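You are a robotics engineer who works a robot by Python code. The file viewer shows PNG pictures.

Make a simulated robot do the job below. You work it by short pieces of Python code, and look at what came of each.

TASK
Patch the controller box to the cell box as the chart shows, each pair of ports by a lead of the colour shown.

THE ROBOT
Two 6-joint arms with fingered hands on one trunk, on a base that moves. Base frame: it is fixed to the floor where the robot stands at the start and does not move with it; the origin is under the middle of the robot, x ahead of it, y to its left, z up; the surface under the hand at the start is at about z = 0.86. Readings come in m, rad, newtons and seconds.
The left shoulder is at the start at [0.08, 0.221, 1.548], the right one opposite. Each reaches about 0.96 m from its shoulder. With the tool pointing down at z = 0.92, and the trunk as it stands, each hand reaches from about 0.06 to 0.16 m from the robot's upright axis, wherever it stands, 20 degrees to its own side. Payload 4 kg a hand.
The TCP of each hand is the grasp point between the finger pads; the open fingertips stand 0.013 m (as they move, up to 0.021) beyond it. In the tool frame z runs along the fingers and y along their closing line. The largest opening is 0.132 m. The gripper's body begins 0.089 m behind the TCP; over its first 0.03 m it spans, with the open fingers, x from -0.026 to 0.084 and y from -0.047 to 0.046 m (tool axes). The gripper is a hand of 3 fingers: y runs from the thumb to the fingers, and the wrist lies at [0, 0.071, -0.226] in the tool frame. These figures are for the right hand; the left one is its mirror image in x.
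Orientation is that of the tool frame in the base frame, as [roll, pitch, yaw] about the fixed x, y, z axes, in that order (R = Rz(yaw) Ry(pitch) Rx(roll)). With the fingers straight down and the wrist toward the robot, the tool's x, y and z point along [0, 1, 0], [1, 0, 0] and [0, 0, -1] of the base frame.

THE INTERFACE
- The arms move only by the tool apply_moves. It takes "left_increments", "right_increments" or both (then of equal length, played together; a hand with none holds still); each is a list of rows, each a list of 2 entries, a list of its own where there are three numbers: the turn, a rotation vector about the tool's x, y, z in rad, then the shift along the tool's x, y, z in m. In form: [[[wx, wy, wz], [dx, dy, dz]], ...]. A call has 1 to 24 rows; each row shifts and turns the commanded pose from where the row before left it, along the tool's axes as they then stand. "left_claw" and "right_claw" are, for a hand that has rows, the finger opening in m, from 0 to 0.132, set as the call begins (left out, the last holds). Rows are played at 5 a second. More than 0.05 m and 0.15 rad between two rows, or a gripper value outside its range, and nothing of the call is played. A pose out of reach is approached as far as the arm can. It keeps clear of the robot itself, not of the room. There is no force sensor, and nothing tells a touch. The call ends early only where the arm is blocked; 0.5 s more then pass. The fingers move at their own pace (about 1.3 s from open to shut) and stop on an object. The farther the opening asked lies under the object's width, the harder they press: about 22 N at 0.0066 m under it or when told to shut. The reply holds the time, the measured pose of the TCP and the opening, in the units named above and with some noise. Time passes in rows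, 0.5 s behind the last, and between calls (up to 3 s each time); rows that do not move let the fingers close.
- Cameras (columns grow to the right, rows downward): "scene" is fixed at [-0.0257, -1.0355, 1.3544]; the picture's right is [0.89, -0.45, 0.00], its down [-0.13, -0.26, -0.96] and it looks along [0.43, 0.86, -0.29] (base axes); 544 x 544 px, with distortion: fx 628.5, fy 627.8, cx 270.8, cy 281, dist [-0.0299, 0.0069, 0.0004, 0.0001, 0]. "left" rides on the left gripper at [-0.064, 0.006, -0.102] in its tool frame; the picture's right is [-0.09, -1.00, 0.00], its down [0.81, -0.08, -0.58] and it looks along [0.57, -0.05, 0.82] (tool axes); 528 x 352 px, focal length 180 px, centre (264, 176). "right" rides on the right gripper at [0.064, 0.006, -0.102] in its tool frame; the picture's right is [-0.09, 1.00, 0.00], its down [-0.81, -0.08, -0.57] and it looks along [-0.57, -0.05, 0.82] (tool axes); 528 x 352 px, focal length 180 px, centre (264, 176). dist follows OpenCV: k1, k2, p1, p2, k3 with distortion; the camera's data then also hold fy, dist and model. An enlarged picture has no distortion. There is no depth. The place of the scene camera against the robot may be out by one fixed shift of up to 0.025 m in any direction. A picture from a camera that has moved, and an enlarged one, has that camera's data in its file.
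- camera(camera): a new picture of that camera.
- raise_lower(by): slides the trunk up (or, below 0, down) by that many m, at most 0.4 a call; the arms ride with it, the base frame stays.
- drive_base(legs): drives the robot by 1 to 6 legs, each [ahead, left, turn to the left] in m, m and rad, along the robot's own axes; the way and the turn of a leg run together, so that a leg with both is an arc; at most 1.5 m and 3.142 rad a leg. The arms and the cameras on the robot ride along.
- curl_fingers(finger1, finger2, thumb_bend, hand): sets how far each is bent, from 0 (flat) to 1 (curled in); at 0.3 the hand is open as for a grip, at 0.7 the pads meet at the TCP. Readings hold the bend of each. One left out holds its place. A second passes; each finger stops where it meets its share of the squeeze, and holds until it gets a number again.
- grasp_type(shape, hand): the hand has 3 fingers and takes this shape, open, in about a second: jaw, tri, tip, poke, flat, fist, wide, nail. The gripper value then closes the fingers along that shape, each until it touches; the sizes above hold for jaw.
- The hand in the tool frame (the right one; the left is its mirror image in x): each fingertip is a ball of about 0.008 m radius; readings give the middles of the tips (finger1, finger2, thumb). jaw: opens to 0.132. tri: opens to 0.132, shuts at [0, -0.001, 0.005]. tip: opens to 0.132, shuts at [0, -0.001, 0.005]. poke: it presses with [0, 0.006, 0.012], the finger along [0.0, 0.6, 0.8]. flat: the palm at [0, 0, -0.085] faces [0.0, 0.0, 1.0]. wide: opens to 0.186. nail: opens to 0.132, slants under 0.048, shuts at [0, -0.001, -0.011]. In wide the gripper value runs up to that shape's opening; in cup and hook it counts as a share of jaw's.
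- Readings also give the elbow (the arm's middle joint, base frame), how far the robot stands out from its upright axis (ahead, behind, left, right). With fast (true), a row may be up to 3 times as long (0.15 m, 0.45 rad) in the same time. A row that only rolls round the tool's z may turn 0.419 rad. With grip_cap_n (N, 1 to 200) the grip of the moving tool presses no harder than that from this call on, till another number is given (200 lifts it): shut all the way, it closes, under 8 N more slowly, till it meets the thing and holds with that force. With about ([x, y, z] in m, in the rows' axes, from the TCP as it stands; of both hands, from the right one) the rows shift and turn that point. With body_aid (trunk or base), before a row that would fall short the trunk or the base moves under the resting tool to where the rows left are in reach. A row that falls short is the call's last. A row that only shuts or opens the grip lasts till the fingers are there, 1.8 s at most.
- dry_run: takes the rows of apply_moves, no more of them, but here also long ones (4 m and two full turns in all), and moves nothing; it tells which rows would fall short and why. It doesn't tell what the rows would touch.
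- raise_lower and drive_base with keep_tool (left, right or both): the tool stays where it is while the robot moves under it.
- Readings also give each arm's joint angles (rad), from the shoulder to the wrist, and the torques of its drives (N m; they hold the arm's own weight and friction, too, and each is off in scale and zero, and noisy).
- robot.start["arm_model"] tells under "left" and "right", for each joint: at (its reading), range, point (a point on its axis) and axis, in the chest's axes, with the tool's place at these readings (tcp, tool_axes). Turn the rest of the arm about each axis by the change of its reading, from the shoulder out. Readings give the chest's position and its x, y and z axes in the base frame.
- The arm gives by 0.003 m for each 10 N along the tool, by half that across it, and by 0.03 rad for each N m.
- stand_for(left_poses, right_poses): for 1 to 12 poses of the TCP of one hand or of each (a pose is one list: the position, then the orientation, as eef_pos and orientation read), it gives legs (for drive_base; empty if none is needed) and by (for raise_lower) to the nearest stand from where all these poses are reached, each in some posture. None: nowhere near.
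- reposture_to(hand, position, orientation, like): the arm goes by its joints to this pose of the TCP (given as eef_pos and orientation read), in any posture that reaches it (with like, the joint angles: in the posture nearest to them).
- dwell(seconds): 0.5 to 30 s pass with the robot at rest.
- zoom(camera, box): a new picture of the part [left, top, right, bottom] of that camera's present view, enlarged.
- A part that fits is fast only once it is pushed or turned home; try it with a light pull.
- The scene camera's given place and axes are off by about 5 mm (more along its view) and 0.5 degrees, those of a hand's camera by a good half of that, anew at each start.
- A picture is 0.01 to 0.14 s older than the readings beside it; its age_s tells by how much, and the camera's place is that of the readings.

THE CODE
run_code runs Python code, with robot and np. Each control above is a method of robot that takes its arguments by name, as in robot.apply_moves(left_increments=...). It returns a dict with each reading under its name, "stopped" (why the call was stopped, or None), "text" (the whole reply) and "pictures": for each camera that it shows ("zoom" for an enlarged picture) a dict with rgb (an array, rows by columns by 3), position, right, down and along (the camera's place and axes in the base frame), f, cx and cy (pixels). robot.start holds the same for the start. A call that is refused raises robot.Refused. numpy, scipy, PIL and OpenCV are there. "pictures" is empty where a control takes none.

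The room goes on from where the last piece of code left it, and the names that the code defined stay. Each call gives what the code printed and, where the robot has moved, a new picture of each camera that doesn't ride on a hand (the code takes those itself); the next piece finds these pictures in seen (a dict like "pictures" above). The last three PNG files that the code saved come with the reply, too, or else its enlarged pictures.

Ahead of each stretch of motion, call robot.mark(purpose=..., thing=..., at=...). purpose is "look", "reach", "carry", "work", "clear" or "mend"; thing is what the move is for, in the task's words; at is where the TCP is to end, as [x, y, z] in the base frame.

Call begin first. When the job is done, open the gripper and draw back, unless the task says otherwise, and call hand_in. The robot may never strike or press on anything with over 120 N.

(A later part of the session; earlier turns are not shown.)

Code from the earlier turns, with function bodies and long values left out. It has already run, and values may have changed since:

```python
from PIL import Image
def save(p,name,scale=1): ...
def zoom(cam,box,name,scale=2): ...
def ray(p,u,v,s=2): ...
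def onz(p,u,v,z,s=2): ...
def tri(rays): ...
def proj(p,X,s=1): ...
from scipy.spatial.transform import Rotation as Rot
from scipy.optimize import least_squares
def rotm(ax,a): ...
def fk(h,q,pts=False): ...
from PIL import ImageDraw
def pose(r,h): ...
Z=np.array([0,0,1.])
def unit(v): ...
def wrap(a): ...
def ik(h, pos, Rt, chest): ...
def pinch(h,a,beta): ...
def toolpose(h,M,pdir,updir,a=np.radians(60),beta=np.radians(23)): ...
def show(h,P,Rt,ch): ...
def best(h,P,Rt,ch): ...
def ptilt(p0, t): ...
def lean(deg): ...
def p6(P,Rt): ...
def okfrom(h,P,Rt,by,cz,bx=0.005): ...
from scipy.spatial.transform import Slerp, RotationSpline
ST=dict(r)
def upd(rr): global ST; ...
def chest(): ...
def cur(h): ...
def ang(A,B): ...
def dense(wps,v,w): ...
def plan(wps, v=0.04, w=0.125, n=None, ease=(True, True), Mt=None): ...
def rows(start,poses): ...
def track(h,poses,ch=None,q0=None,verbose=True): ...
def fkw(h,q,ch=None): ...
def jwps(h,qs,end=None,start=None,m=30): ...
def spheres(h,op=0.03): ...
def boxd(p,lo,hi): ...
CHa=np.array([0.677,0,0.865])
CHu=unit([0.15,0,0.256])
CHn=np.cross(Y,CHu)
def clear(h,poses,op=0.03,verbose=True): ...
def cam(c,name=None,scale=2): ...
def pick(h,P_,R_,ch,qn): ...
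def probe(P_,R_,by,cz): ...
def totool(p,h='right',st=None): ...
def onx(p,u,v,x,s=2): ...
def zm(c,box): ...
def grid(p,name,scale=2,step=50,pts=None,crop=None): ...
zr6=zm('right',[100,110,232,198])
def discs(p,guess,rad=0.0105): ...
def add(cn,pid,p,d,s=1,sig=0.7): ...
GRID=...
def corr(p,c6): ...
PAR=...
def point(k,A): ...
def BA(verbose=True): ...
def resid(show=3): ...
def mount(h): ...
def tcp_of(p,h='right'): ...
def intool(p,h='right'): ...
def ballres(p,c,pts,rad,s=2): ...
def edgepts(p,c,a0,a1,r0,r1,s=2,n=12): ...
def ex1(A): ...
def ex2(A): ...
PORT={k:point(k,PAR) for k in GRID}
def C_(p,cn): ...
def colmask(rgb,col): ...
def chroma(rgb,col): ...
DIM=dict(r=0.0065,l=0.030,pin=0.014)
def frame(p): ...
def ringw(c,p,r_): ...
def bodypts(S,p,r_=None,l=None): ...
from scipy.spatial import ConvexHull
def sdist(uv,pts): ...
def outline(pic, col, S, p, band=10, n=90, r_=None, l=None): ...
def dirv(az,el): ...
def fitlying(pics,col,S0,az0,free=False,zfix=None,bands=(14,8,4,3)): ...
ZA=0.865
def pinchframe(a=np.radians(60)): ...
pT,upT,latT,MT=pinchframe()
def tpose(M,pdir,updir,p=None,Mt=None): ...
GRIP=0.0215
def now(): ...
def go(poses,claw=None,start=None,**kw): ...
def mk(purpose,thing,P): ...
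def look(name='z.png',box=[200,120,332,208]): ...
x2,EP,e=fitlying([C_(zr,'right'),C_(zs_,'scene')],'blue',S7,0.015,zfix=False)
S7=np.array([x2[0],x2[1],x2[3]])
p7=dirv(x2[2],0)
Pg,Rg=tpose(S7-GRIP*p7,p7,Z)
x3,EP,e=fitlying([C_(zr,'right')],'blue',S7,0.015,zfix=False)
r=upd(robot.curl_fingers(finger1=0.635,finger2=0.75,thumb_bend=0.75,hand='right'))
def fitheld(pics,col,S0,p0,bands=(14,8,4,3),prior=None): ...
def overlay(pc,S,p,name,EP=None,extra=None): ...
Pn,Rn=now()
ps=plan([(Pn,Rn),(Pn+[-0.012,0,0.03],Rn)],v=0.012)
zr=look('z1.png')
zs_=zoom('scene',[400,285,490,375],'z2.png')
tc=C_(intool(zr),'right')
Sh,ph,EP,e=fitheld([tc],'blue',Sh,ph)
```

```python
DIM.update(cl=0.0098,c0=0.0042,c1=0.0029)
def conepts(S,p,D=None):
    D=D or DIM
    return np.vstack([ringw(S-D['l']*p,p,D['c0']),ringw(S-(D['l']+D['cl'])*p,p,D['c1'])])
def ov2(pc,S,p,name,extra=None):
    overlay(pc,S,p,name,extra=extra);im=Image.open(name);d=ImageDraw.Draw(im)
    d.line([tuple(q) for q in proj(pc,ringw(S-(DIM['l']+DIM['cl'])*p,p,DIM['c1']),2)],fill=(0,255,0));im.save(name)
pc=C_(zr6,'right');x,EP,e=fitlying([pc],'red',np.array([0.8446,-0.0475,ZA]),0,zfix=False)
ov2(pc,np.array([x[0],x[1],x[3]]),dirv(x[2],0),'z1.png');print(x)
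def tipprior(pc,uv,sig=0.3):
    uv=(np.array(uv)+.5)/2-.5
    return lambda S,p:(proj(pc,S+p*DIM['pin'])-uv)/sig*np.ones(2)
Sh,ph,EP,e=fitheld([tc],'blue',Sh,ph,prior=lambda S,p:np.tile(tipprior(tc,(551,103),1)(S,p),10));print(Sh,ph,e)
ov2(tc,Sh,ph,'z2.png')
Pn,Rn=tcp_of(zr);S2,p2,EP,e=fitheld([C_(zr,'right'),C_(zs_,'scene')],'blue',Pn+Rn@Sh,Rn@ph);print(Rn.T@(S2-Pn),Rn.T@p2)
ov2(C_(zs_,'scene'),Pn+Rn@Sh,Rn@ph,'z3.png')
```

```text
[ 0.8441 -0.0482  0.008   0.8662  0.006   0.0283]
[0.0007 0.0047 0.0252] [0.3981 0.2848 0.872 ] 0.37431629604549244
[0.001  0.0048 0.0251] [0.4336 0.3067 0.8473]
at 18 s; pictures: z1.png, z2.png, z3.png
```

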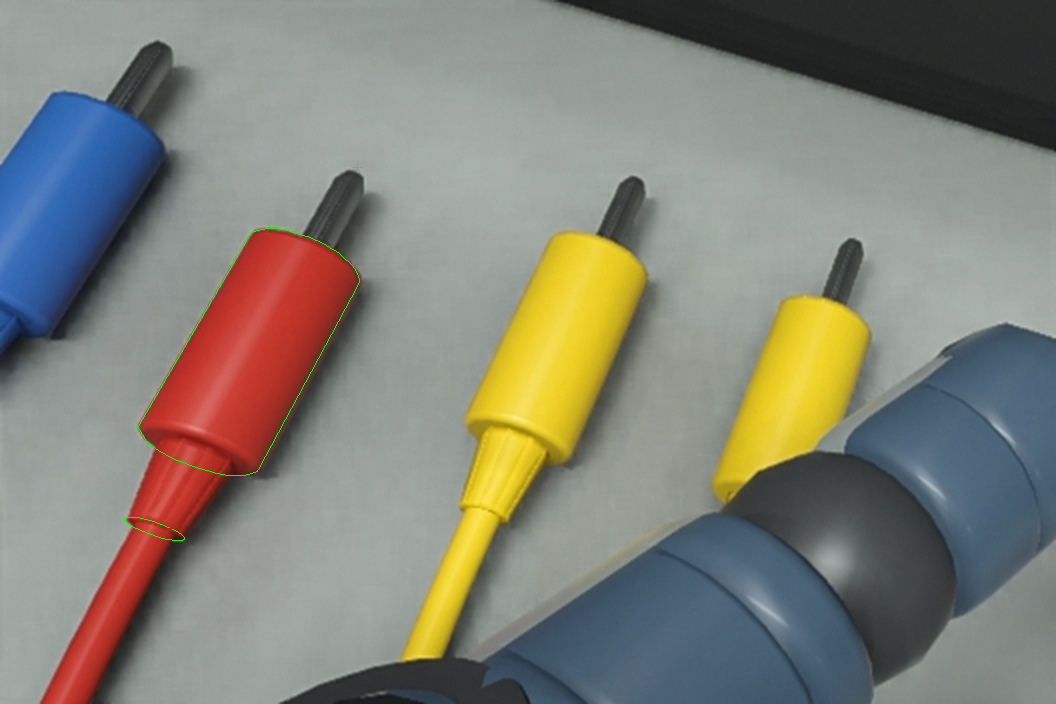

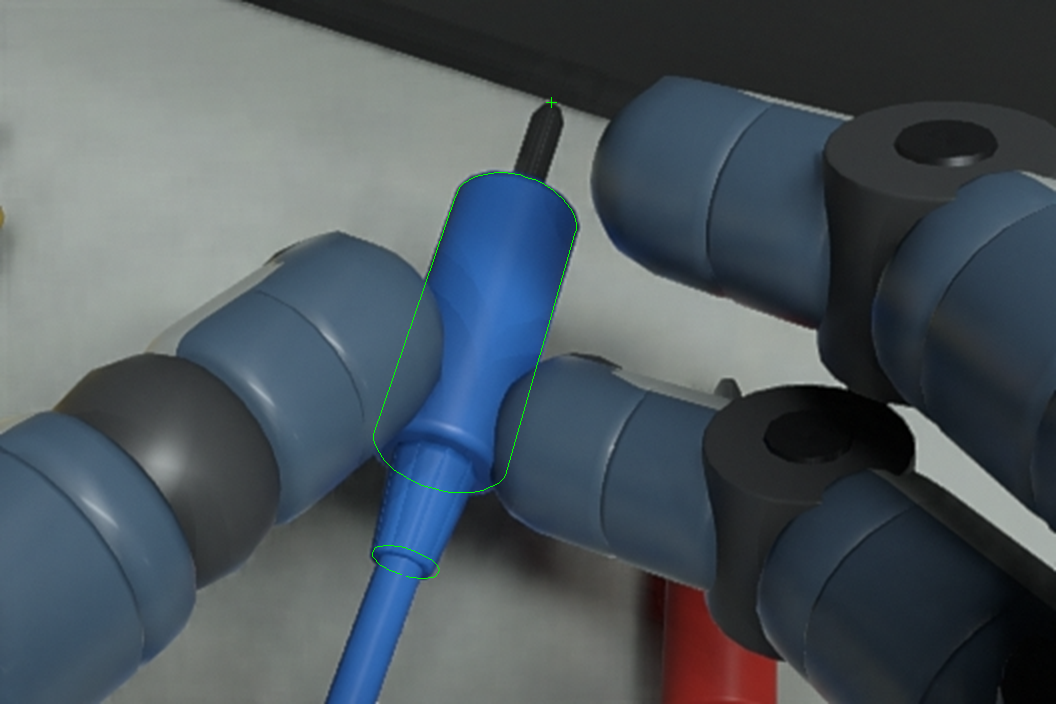

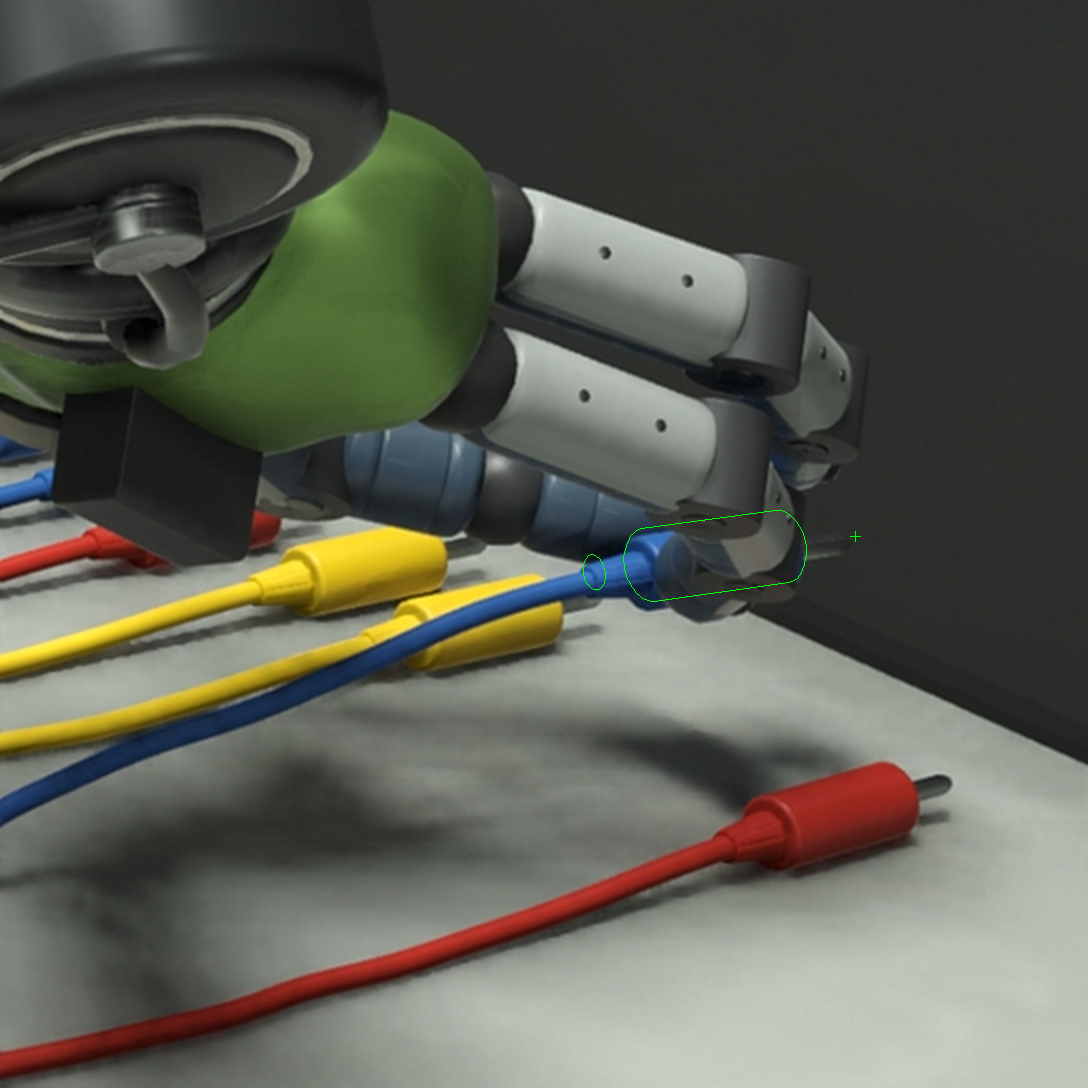

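```python
def clear(h,poses,op=0.02,verbose=True):
    c,rad=spheres(h,op);out={}
    for i,(P_,R_) in enumerate(poses):
        p=P_+c@R_.T
        loc=np.stack([(p-CHa)@CHu,p[:,1],(p-CHa)@CHn],1)
        D={'table':p[:,2]-0.859,'back':0.905-p[:,0],'left':0.515-p[:,1],'cell':boxd(p,(0.338,0.102,0.8),(0.612,0.285,0.919)),'ctrl':boxd(p,(0.325,0.297,0.8),(0.607,0.495,0.919)),'chart':boxd(loc,(0,0.098,-0.003),(0.30,0.42,0.003))}
        for k,v in D.items():
            v=v-rad;j=v.argmin()
            if k not in out or v[j]<out[k][0]: out[k]=(round(float(v[j]),3),i,int(j))
    if verbose: print(h,'clear',out)
    return out
Sh=np.array([0.0009,0.0047,0.0252]);ph=unit([0.42,0.295,0.858])
def inspose(port,az,gap,Sh,ph):   # gap: pin tip over the box top
    return tpose(PORT[port]+[0,0,gap+DIM['pin']],-Z,lean(az),p=ph,Mt=Sh)
def via(A,B,pts,Mt):
    sl=Slerp([0,1],Rot.from_matrix([A[1],B[1]]));out=[A]
    for M,t in pts:
        R_=sl([t]).as_matrix()[0];out.append((np.array(M)-R_@Mt,R_))
    return out+[B]
A=now();B=inspose('END',-35,0.012,Sh,ph)
ps=plan(via(A,B,[((0.79,-0.145,0.975),0.2),((0.64,-0.01,1.02),0.62),((0.45,0.155,0.99),0.96)],MT),Mt=MT,v=0.035,w=0.12)
res=track('right',ps);clear('right',ps)
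print(robot.dry_run(right_increments=rows(A,ps))['text'])
```

```text
right 20 rows; far: [] min margin 0.03 max step 0.20 end q [-0.23  0.12  0.    1.97  1.11 -1.74  2.56]
right clear {'table': (0.042, 0, 2), 'back': (0.055, 0, 0), 'left': (0.3, 19, 2), 'cell': (0.026, 19, 0), 'ctrl': (0.095, 19, 2), 'chart': (0.129, 9, 2)}
every row is in reach
right fingertips at the last pose, as now bent (base frame): [[0.408, 0.174, 0.952], [0.39, 0.185, 0.968], [0.405, 0.202, 0.968]]
at 18 s; pictures: scene, 224_zoom.png
```

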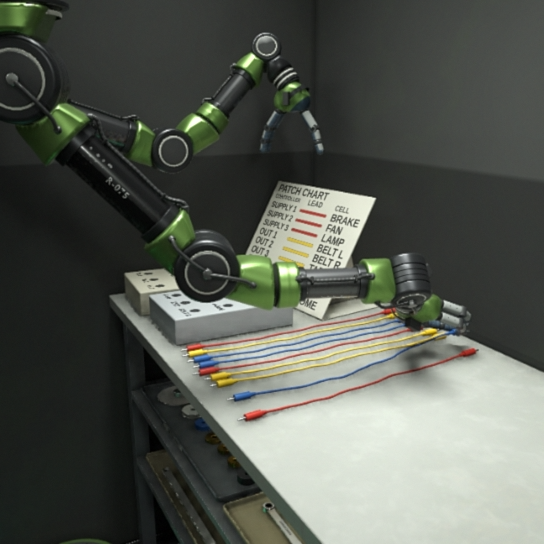

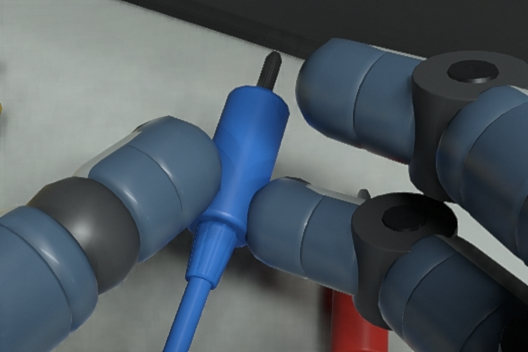

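```python
mk('carry','blue lead plug to END',B[0])
go(ps)
def around(cn,Xw,half):
    base=robot.camera(camera=cn)['pictures'][cn];u,v=proj(C_(base,cn),Xw);H_,W_=base['rgb'].shape[:2]
    hw,hh=half*W_/max(W_,H_),half*H_/max(W_,H_)
    u=np.clip(u,hw,W_-hw);v=np.clip(v,hh,H_-hh)
    return zm(cn,[u-hw,v-hh,u+hw,v+hh])
zr=zm('right',[205,100,337,188]);save(zr,'z1.png',2)
zs_=around('scene',PORT['END']+[0,0,0.03],45.5);save(zs_,'z2.png',2)
zl_=around('left',PORT['END']+[0,0,0.02],44);save(zl_,'z3.png',2)
```

```text
t 23.0 err [-0.9926  2.0357 -3.6593] mm [-0.0008 -0.0025 -0.0027] w 0.0127 cz 1.3698
at 23 s; pictures: scene, z1.png, z2.png, z3.png
```

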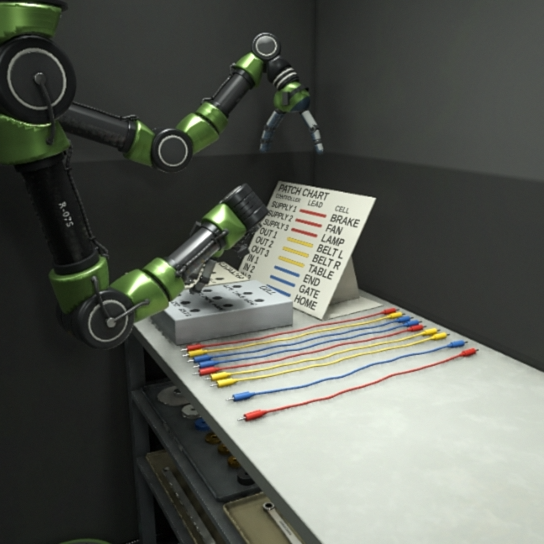

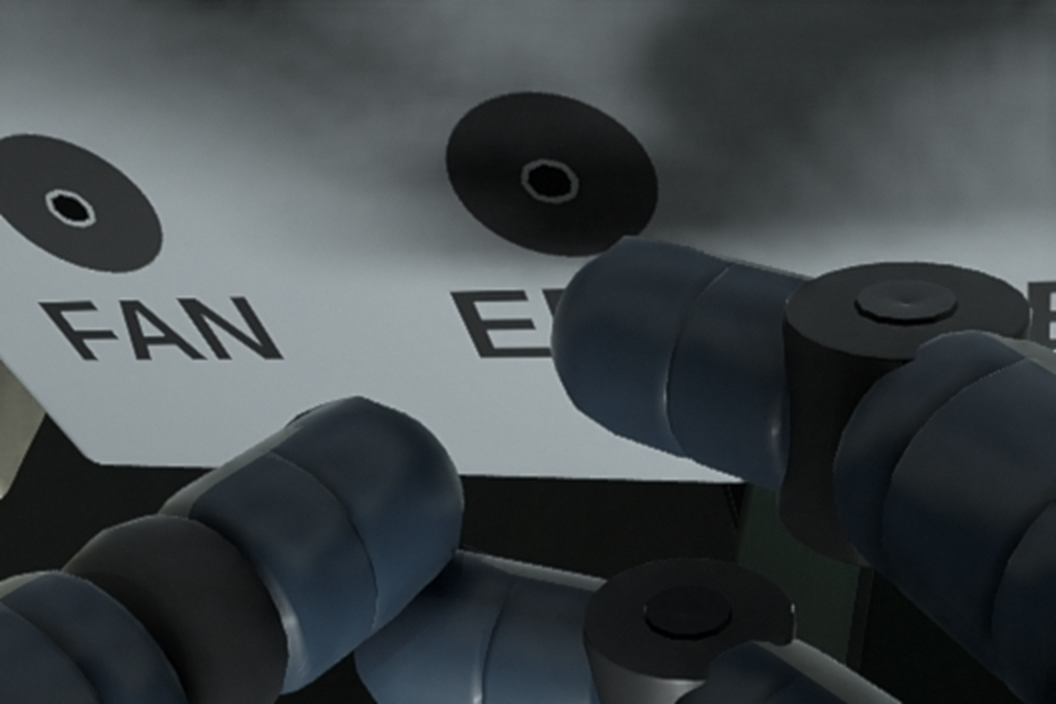

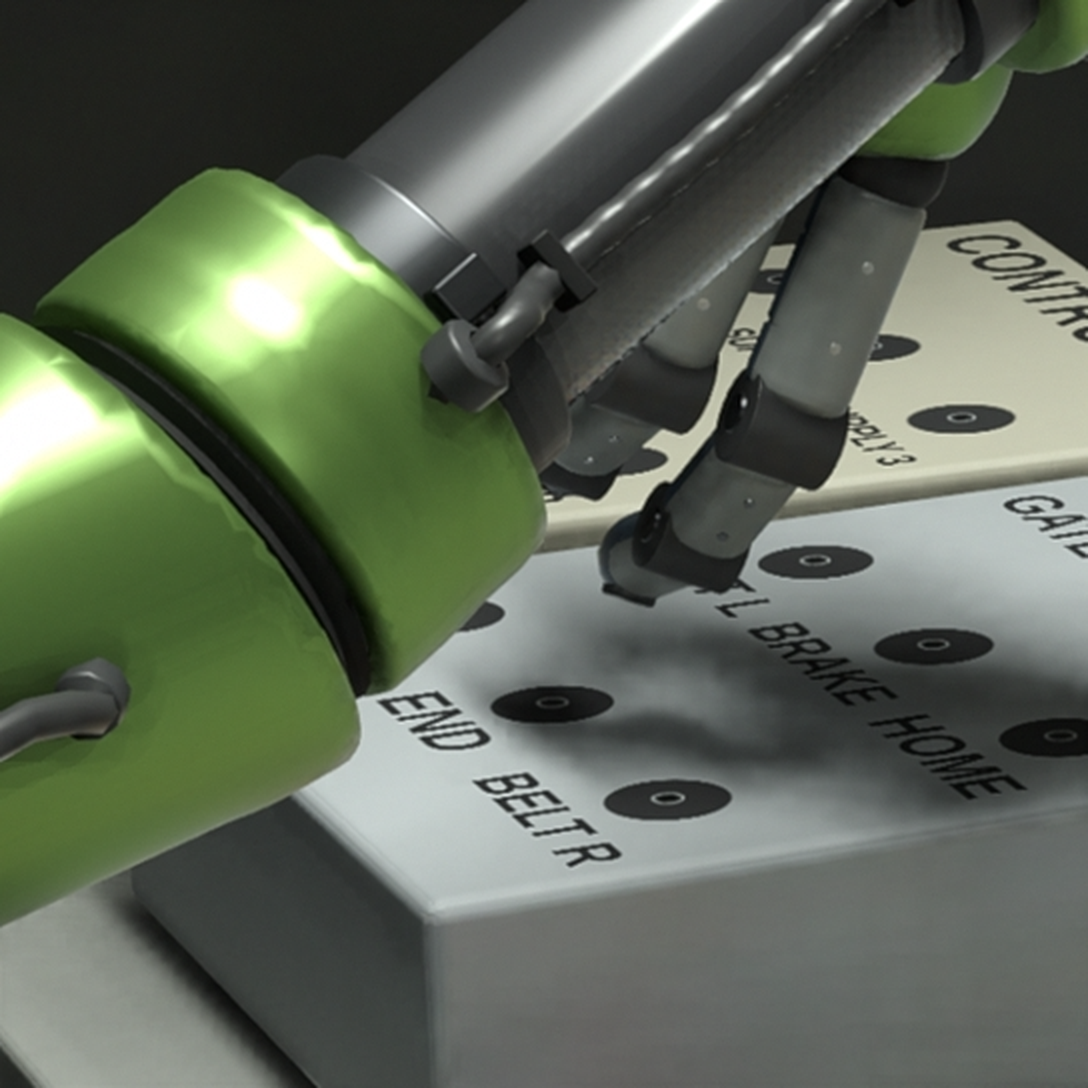

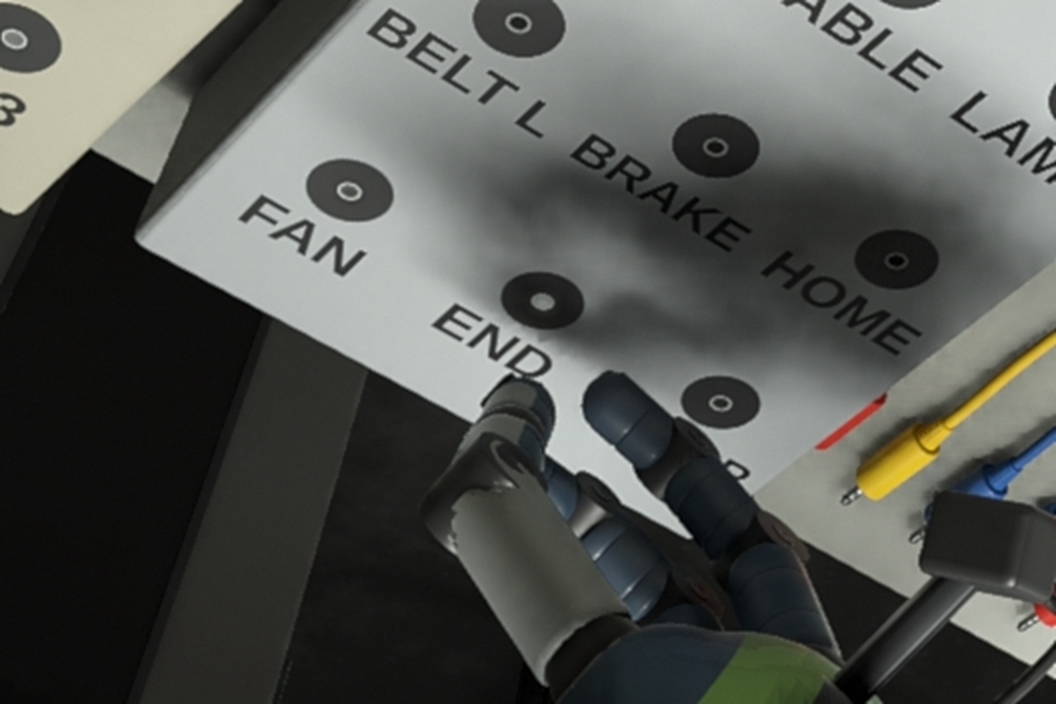

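```python
print(ST['right_fingertips'],ST['right_bend'],tcp_of(zr)[0]-B[0])
zw=zm('right',[132,40,396,216]);save(zw,'z1.png',2)
zwf=cam('right','r.png')
def addports(cn,pid,p,sig=0.4,skip=()):
    d=discs(C_(p,cn),{k:v for k,v in PORT.items() if k not in skip});print(cn,pid,list(d));add(cn,pid,p,d,1,sig)
addports('right','d',zr,0.6);addports('right','d',zw);addports('right','d',zwf,0.3);addports('left','d',zl_);addports('scene','s',zs_)
s=BA();resid();PORT={k:point(k,PAR) for k in GRID};print(PAR[('n','right','d')],PORT['END'])
zs4=zoom('scene',[410,300,500,390],'z2.png')
```

```text
[[0.012, 0.019, 0.0065], [-0.0122, -0.0001, -0.0012], [0.0002, -0.0053, 0.0022]] [0.63, 0.75, 0.73] [-0.0006  0.0027 -0.0048]
right d []
right d ['FAN', 'BELT R', 'IN 3']
right d ['FAN', 'BELT R', 'BELT L', 'IN 1', 'IN 2', 'IN 3', 'OUT 1', 'OUT 2', 'OUT 3']
left d ['FAN', 'BELT R']
scene s ['BELT R', 'BELT L', 'SUPPLY 3']
rms 0.33117558082918563 1.2462747005696322
left [-0.002  -0.0011  0.0035  0.0009  0.0033  0.0028] [0.0014 0.0012 0.0012 0.002  0.0025 0.0017]
right [ 0.0037  0.0016  0.0018 -0.      0.0029  0.002 ] [0.0003 0.0004 0.0007 0.0025 0.0019 0.0017]
scene [ 0.0081  0.0139  0.0058  0.0073 -0.0009  0.0028] [0.0026 0.0011 0.0026 0.0007 0.0018 0.001 ]
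box [ 0.4697  0.193   0.0007  0.4619  0.396  -0.0548  0.9182  0.0739  0.0599] [0.0006 0.0005 0.0018 0.0007 0.0009 0.002  0.0006 0.0002 0.0001]
zp [0.8645] [0.0007]
[-0.      0.0002 -0.     -0.0004  0.0003 -0.0001] [0.3958 0.1929 0.9182]
at 23 s; pictures: z1.png, r.png, z2.png
```

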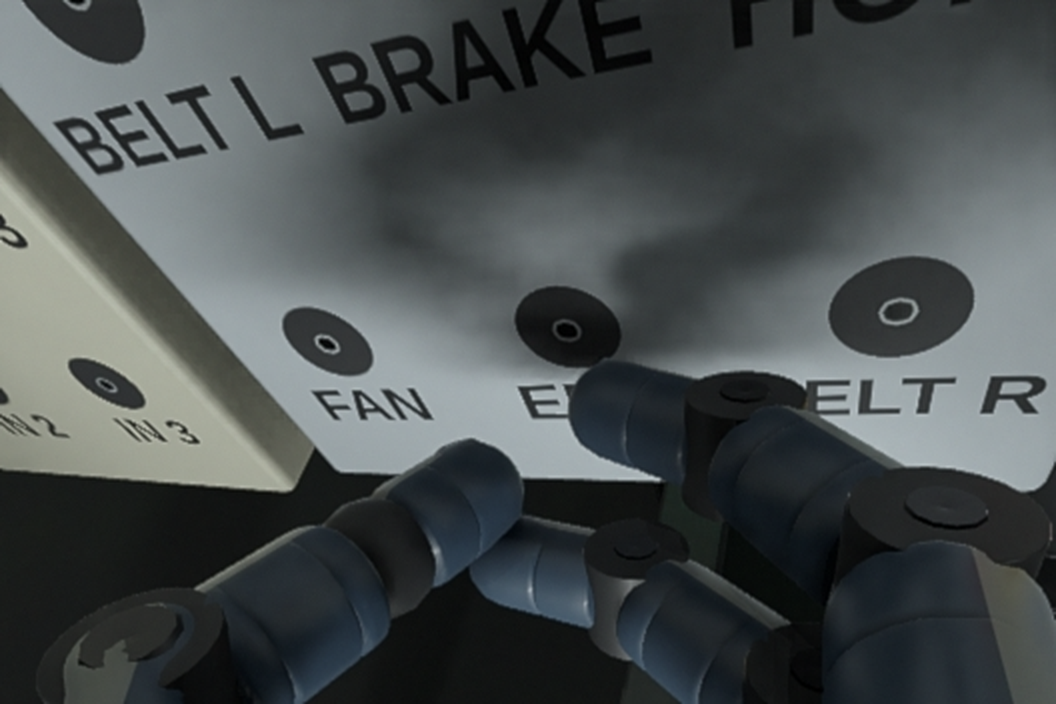

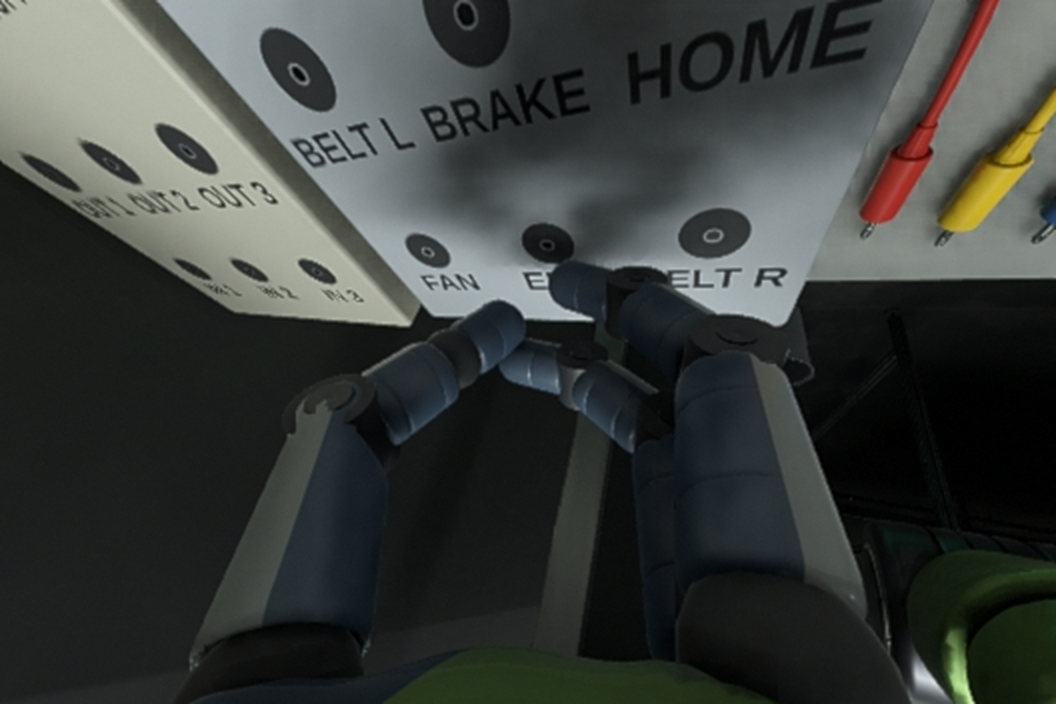

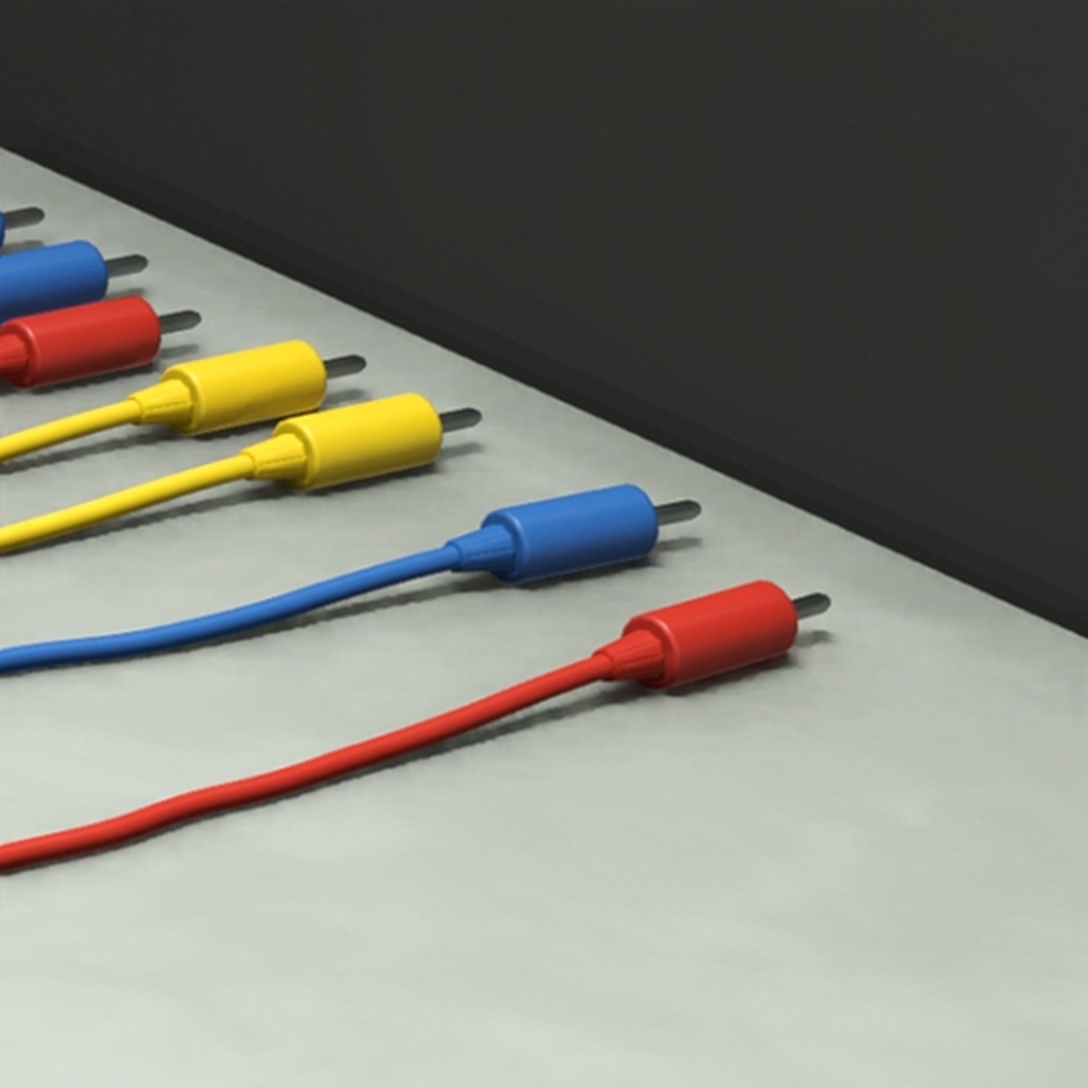

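```python
x,EP,e=fitlying([C_(zs4,'scene')],'blue',np.array([0.857,-0.162,ZA]),0);print(x,e)
S7=np.array([x[0],x[1],ZA]);p7=dirv(x[2],0);GRIP=0.019
Pg,Rg=tpose(S7-GRIP*p7,p7,Z)
mk('mend','blue lead, far plug',Pg)
r=upd(robot.curl_fingers(finger2=0.625,thumb_bend=0.678,hand='right'));print(r['right_fingertips'],r['right_bend'])
A=now();B=(Pg+[-0.003,0.001,0.016],Rg)
ps=plan(via(A,B,[((0.46,0.14,0.99),0.08),((0.66,-0.03,1.0),0.5),((0.81,-0.15,0.925),0.93)],MT),Mt=MT,v=0.04,w=0.125)
res=track('right',ps);clear('right',ps)
t=robot.dry_run(right_increments=rows(A,ps))['text'];print(t)
if 'every row' in t:
    go(ps,grip_cap_n=4);print(ST['right_fingertips'],ST['right_bend'])
    zr=look('z1.png');zs_=zoom('scene',[410,300,500,390],'z2.png')
    x,EP,e=fitlying([C_(zr,'right')],'blue',S7,x[2],zfix=False);print(x,e,tcp_of(zr)[0]-B[0])
```

```text
[ 0.8582 -0.158  -0.0218  0.865   0.006   0.0283] 0.5219515370945658
[[0.012, 0.019, 0.0065], [-0.0116, 0.0207, 0.0047], [-0.0003, -0.0144, 0.0034]] [0.63, 0.62, 0.68]
right 18 rows; far: [] min margin 0.06 max step 0.20 end q [ 0.28  0.65  0.    0.84  0.88 -1.13  0.31]
right clear {'table': (0.015, 17, 2), 'back': (0.048, 17, 0), 'left': (0.305, 0, 2), 'cell': (0.027, 0, 0), 'ctrl': (0.1, 0, 2), 'chart': (0.125, 8, 2)}
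every row is in reach
right fingertips at the last pose, as now bent (base frame): [[0.849, -0.167, 0.908], [0.837, -0.178, 0.89], [0.836, -0.141, 0.888]]
t 28.8 err [ 1.4234 -1.406   2.5245] mm [0.0036 0.0016 0.0027] w 0.0199 cz 1.3707
[[0.012, 0.019, 0.0065], [-0.0116, 0.0207, 0.0047], [-0.0003, -0.0144, 0.0034]] [0.63, 0.62, 0.68]
[ 0.8583 -0.1591 -0.0423  0.8656  0.006   0.0283] 0.13193977894565023 [ 0.0014 -0.0005  0.0026]
at 29 s; pictures: scene, z1.png, z2.png
```

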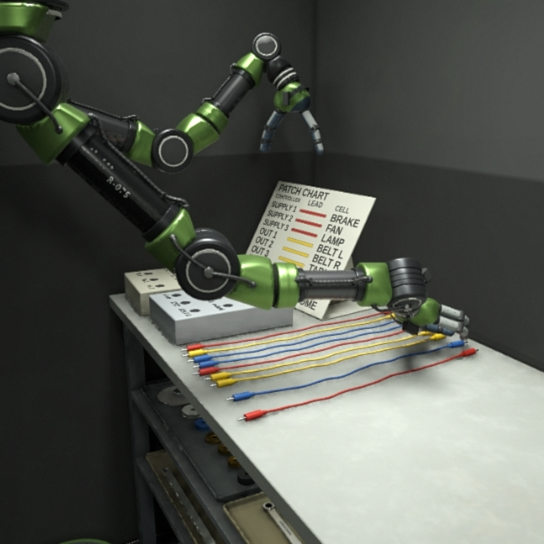

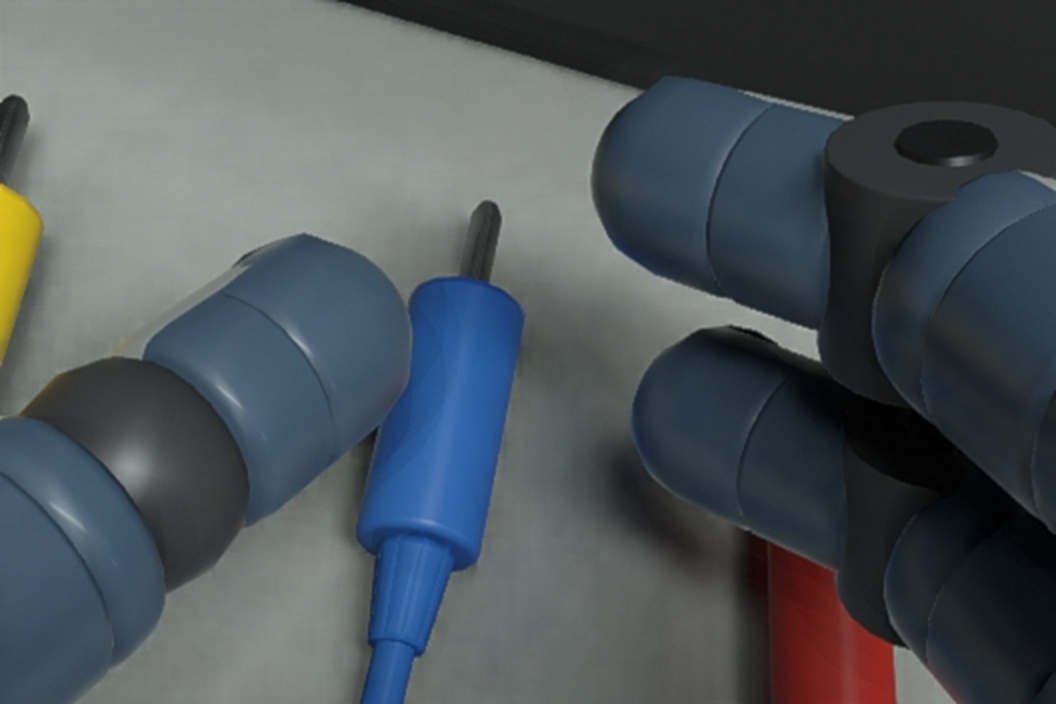

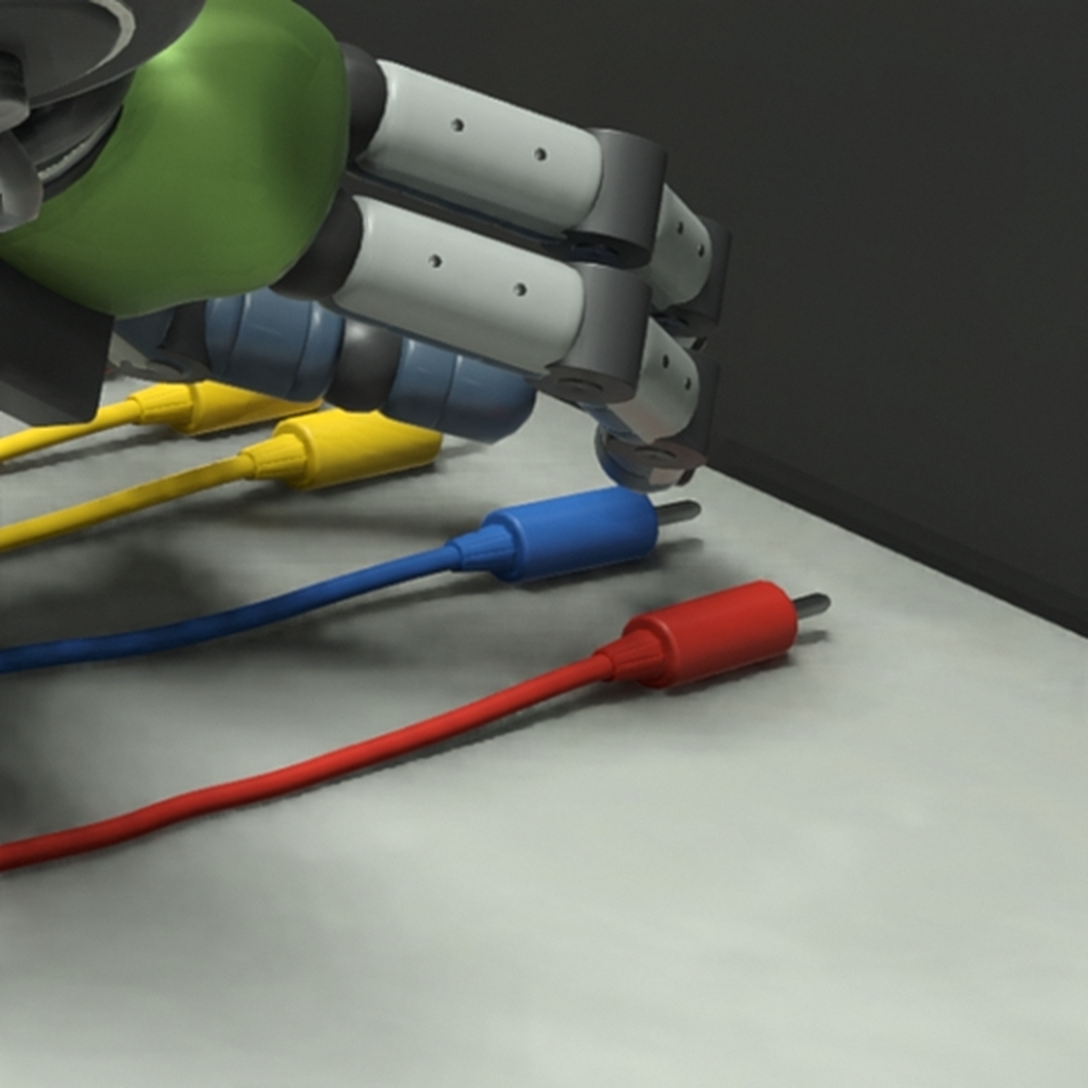

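```python
Tt=np.array([0,-0.0142,0.0037]);At=np.array([-0.012,0.0105,0.005])
def pinchframe(a=np.radians(60),dlt=-0.0002):
    c=unit(At-Tt);zz=unit(Z-c*(Z@c));e1=np.cross(c,zz)
    p=np.cos(a)*e1+np.sin(a)*zz;u=np.sin(a)*e1-np.cos(a)*zz
    tl=0.047;up=u*np.cos(tl)-c*np.sin(tl);lat=c*np.cos(tl)+u*np.sin(tl)
    return p,up,lat,Tt+lat*0.0147-up*(0.0033+dlt)
pT,upT,latT,MT=pinchframe();print(pT,upT,latT,MT)
def plugrel(col,S,az,box=[200,120,332,208]):
    zr=zm('right',box);x,EP,e=fitlying([C_(zr,'right')],col,S,az,zfix=False)
    return zr,np.array([x[0],x[1],x[3]]),x[2],e,len(EP[0])
zr,S7,az7,e,n=plugrel('blue',S7,x[2]);p7=dirv(az7,0)
Pg,Rg=tpose(S7-GRIP*p7,p7,Z,Mt=MT+latT*0.0013)
ps=plan([tcp_of(zr),(Pg,Rg)],v=0.008);go(ps)
zr,S7b,azb,e,n=plugrel('blue',S7,az7);Pn,Rn=tcp_of(zr)
d_=Rn.T@(S7b-GRIP*dirv(azb,0)-Pn)-MT;print('plug vs pinch: along %.1f lat %.1f up %.1f mm'%(d_@pT*1e3,d_@latT*1e3,d_@upT*1e3),e,n,S7b,azb,ST['right_fingertips'],ST['right_joint torques'])
save(zr,'z1.png',2);zs_=zoom('scene',[410,300,500,390],'z2.png')
```

```text
[0.4676 0.1817 0.8651] [ 0.7883  0.3571 -0.5011] [-0.3999  0.9162  0.0238] [-0.0083 -0.0018  0.0056]
t 30.2 err [-1.0203  1.4329  2.038 ] mm [0.0002 0.0002 0.0009] w 0.0199 cz 1.3707
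plug vs pinch: along 0.4 lat 1.9 up -0.6 mm 0.3720079021301643 82 [ 0.8579 -0.1578  0.8673] -0.04496496110018827 [[0.012, 0.019, 0.0065], [-0.0116, 0.0207, 0.0047], [-0.0003, -0.0144, 0.0034]] [0.99, 19.12, -1.19, 7.63, 0.46, 0.51, -0.02]
at 30 s; pictures: scene, z1.png, z2.png
```

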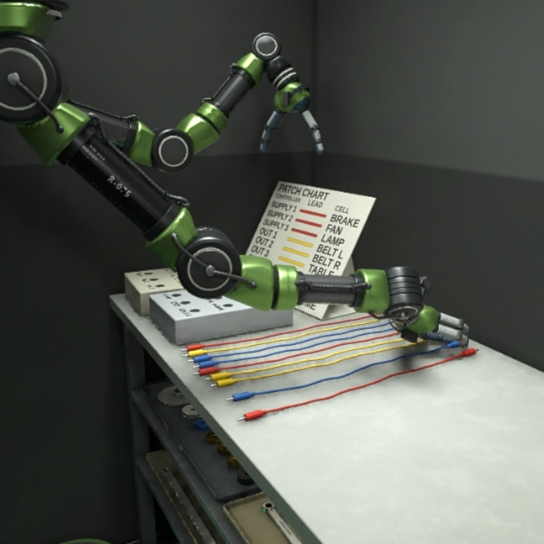

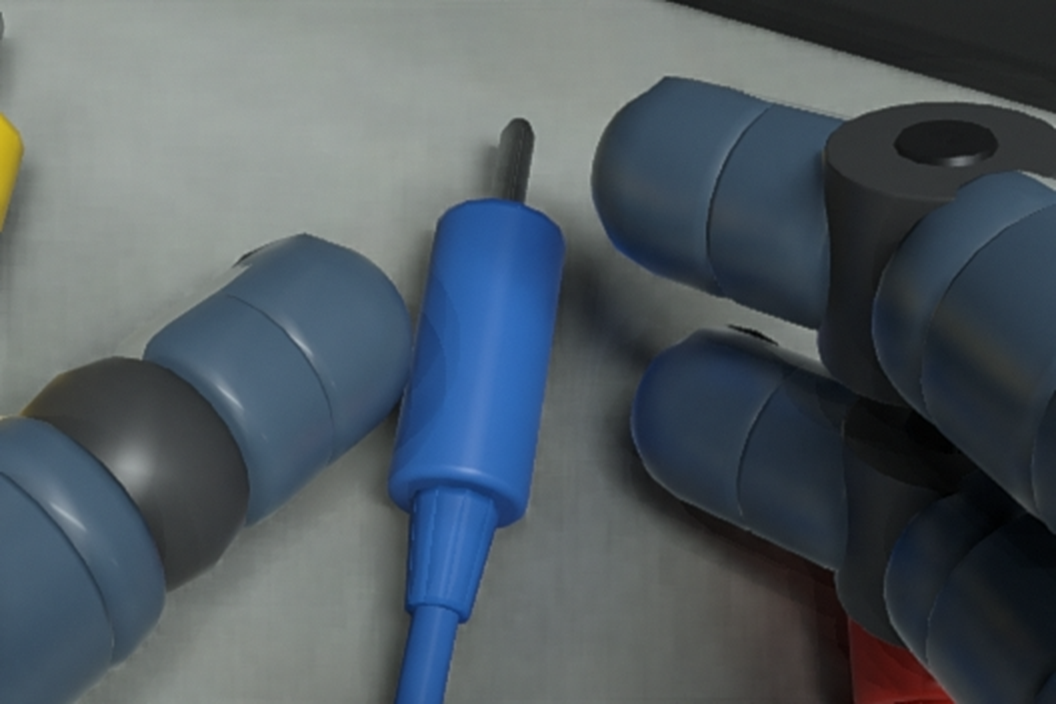

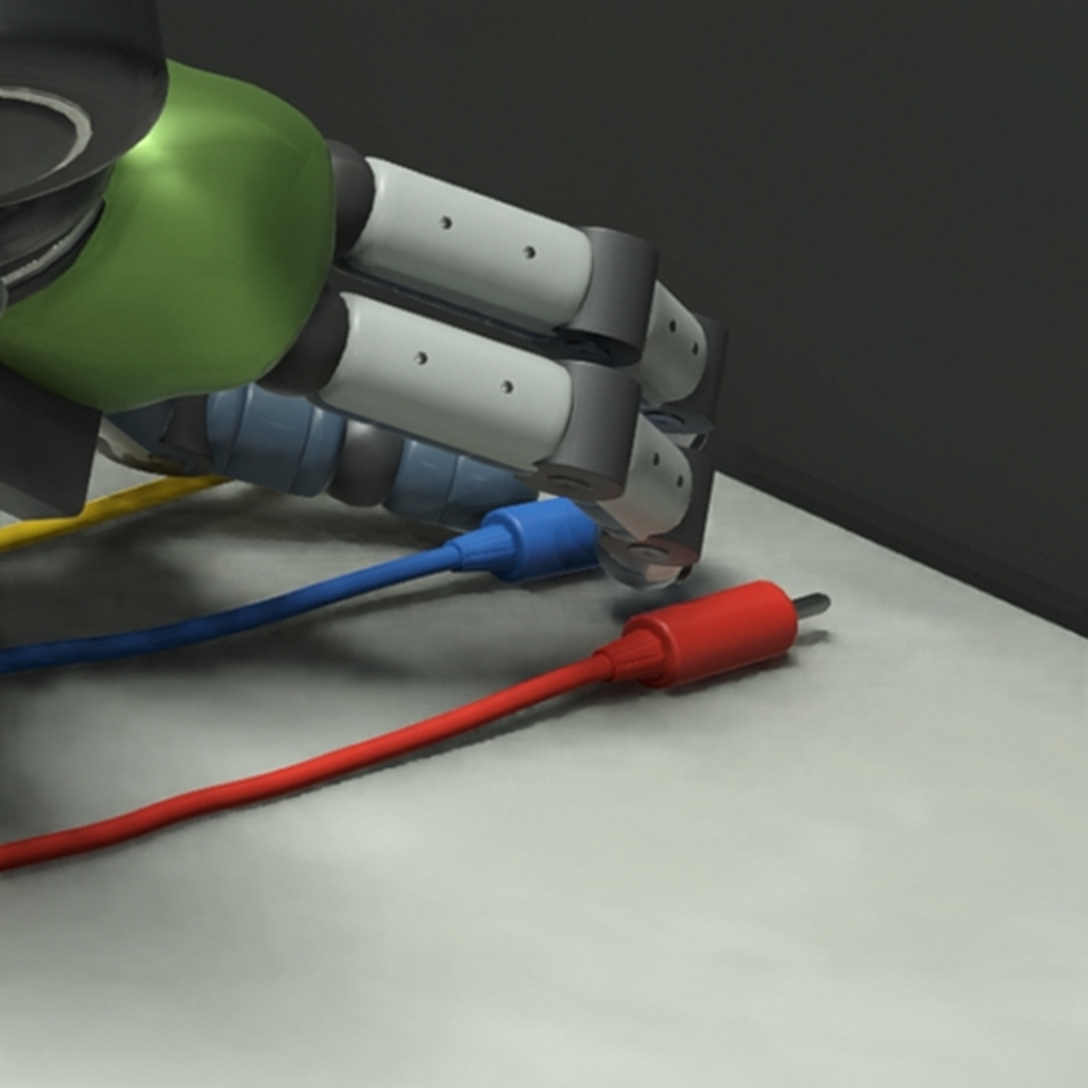

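```python
r=upd(robot.curl_fingers(finger2=0.697,hand='right'));print(r['time'],r['right_fingertips'],r['right_bend'])
def held(col,S0,p0,name='z1.png',tip=None,box=[200,120,332,208],quiet=False):
    zr=zm('right',box);tc=C_(intool(zr),'right')
    pr=(lambda S,p:np.tile(tipprior(tc,tip,1)(S,p),10)) if tip else (lambda S,p:(p-p0)*40)
    S,p,EP,e=fitheld([tc],col,S0,p0,prior=pr)
    if name: ov2(tc,S,p,name)
    T_,A_=np.array(ST['right_fingertips'][2]),np.array(ST['right_fingertips'][1])
    c=unit(A_-T_);n=unit(np.cross(p,c));n*=np.sign(n@upT)
    perp=lambda v:np.linalg.norm(np.cross(v-S,p))*1e3
    if not quiet: print('S',S,'p',p,'fit %.2f/%d'%(e,len(EP[0])),'d %.1f'%(((T_-S)@n)*1e3),'grip at %.1f/%.1f'%((S-T_)@p*1e3,(S-A_)@p*1e3),'dist T %.1f A %.1f'%(perp(T_),perp(A_)))
    return S,p,zr
Sh,ph,zr=held('blue',MT+GRIP*pT,pT)
zs_=zoom('scene',[410,300,500,390],'z2.png')
```

```text
31.7 [[0.012, 0.019, 0.0065], [-0.0122, 0.0136, 0.0052], [0.0, -0.0126, 0.0031]] [0.63, 0.66, 0.68]
S [-0.0002  0.0035  0.0225] p [0.4798 0.1838 0.8579] fit 0.37/82 d 3.7 grip at 19.5/18.8 dist T 15.9 A 14.0
at 32 s; pictures: scene, z1.png, z2.png
```

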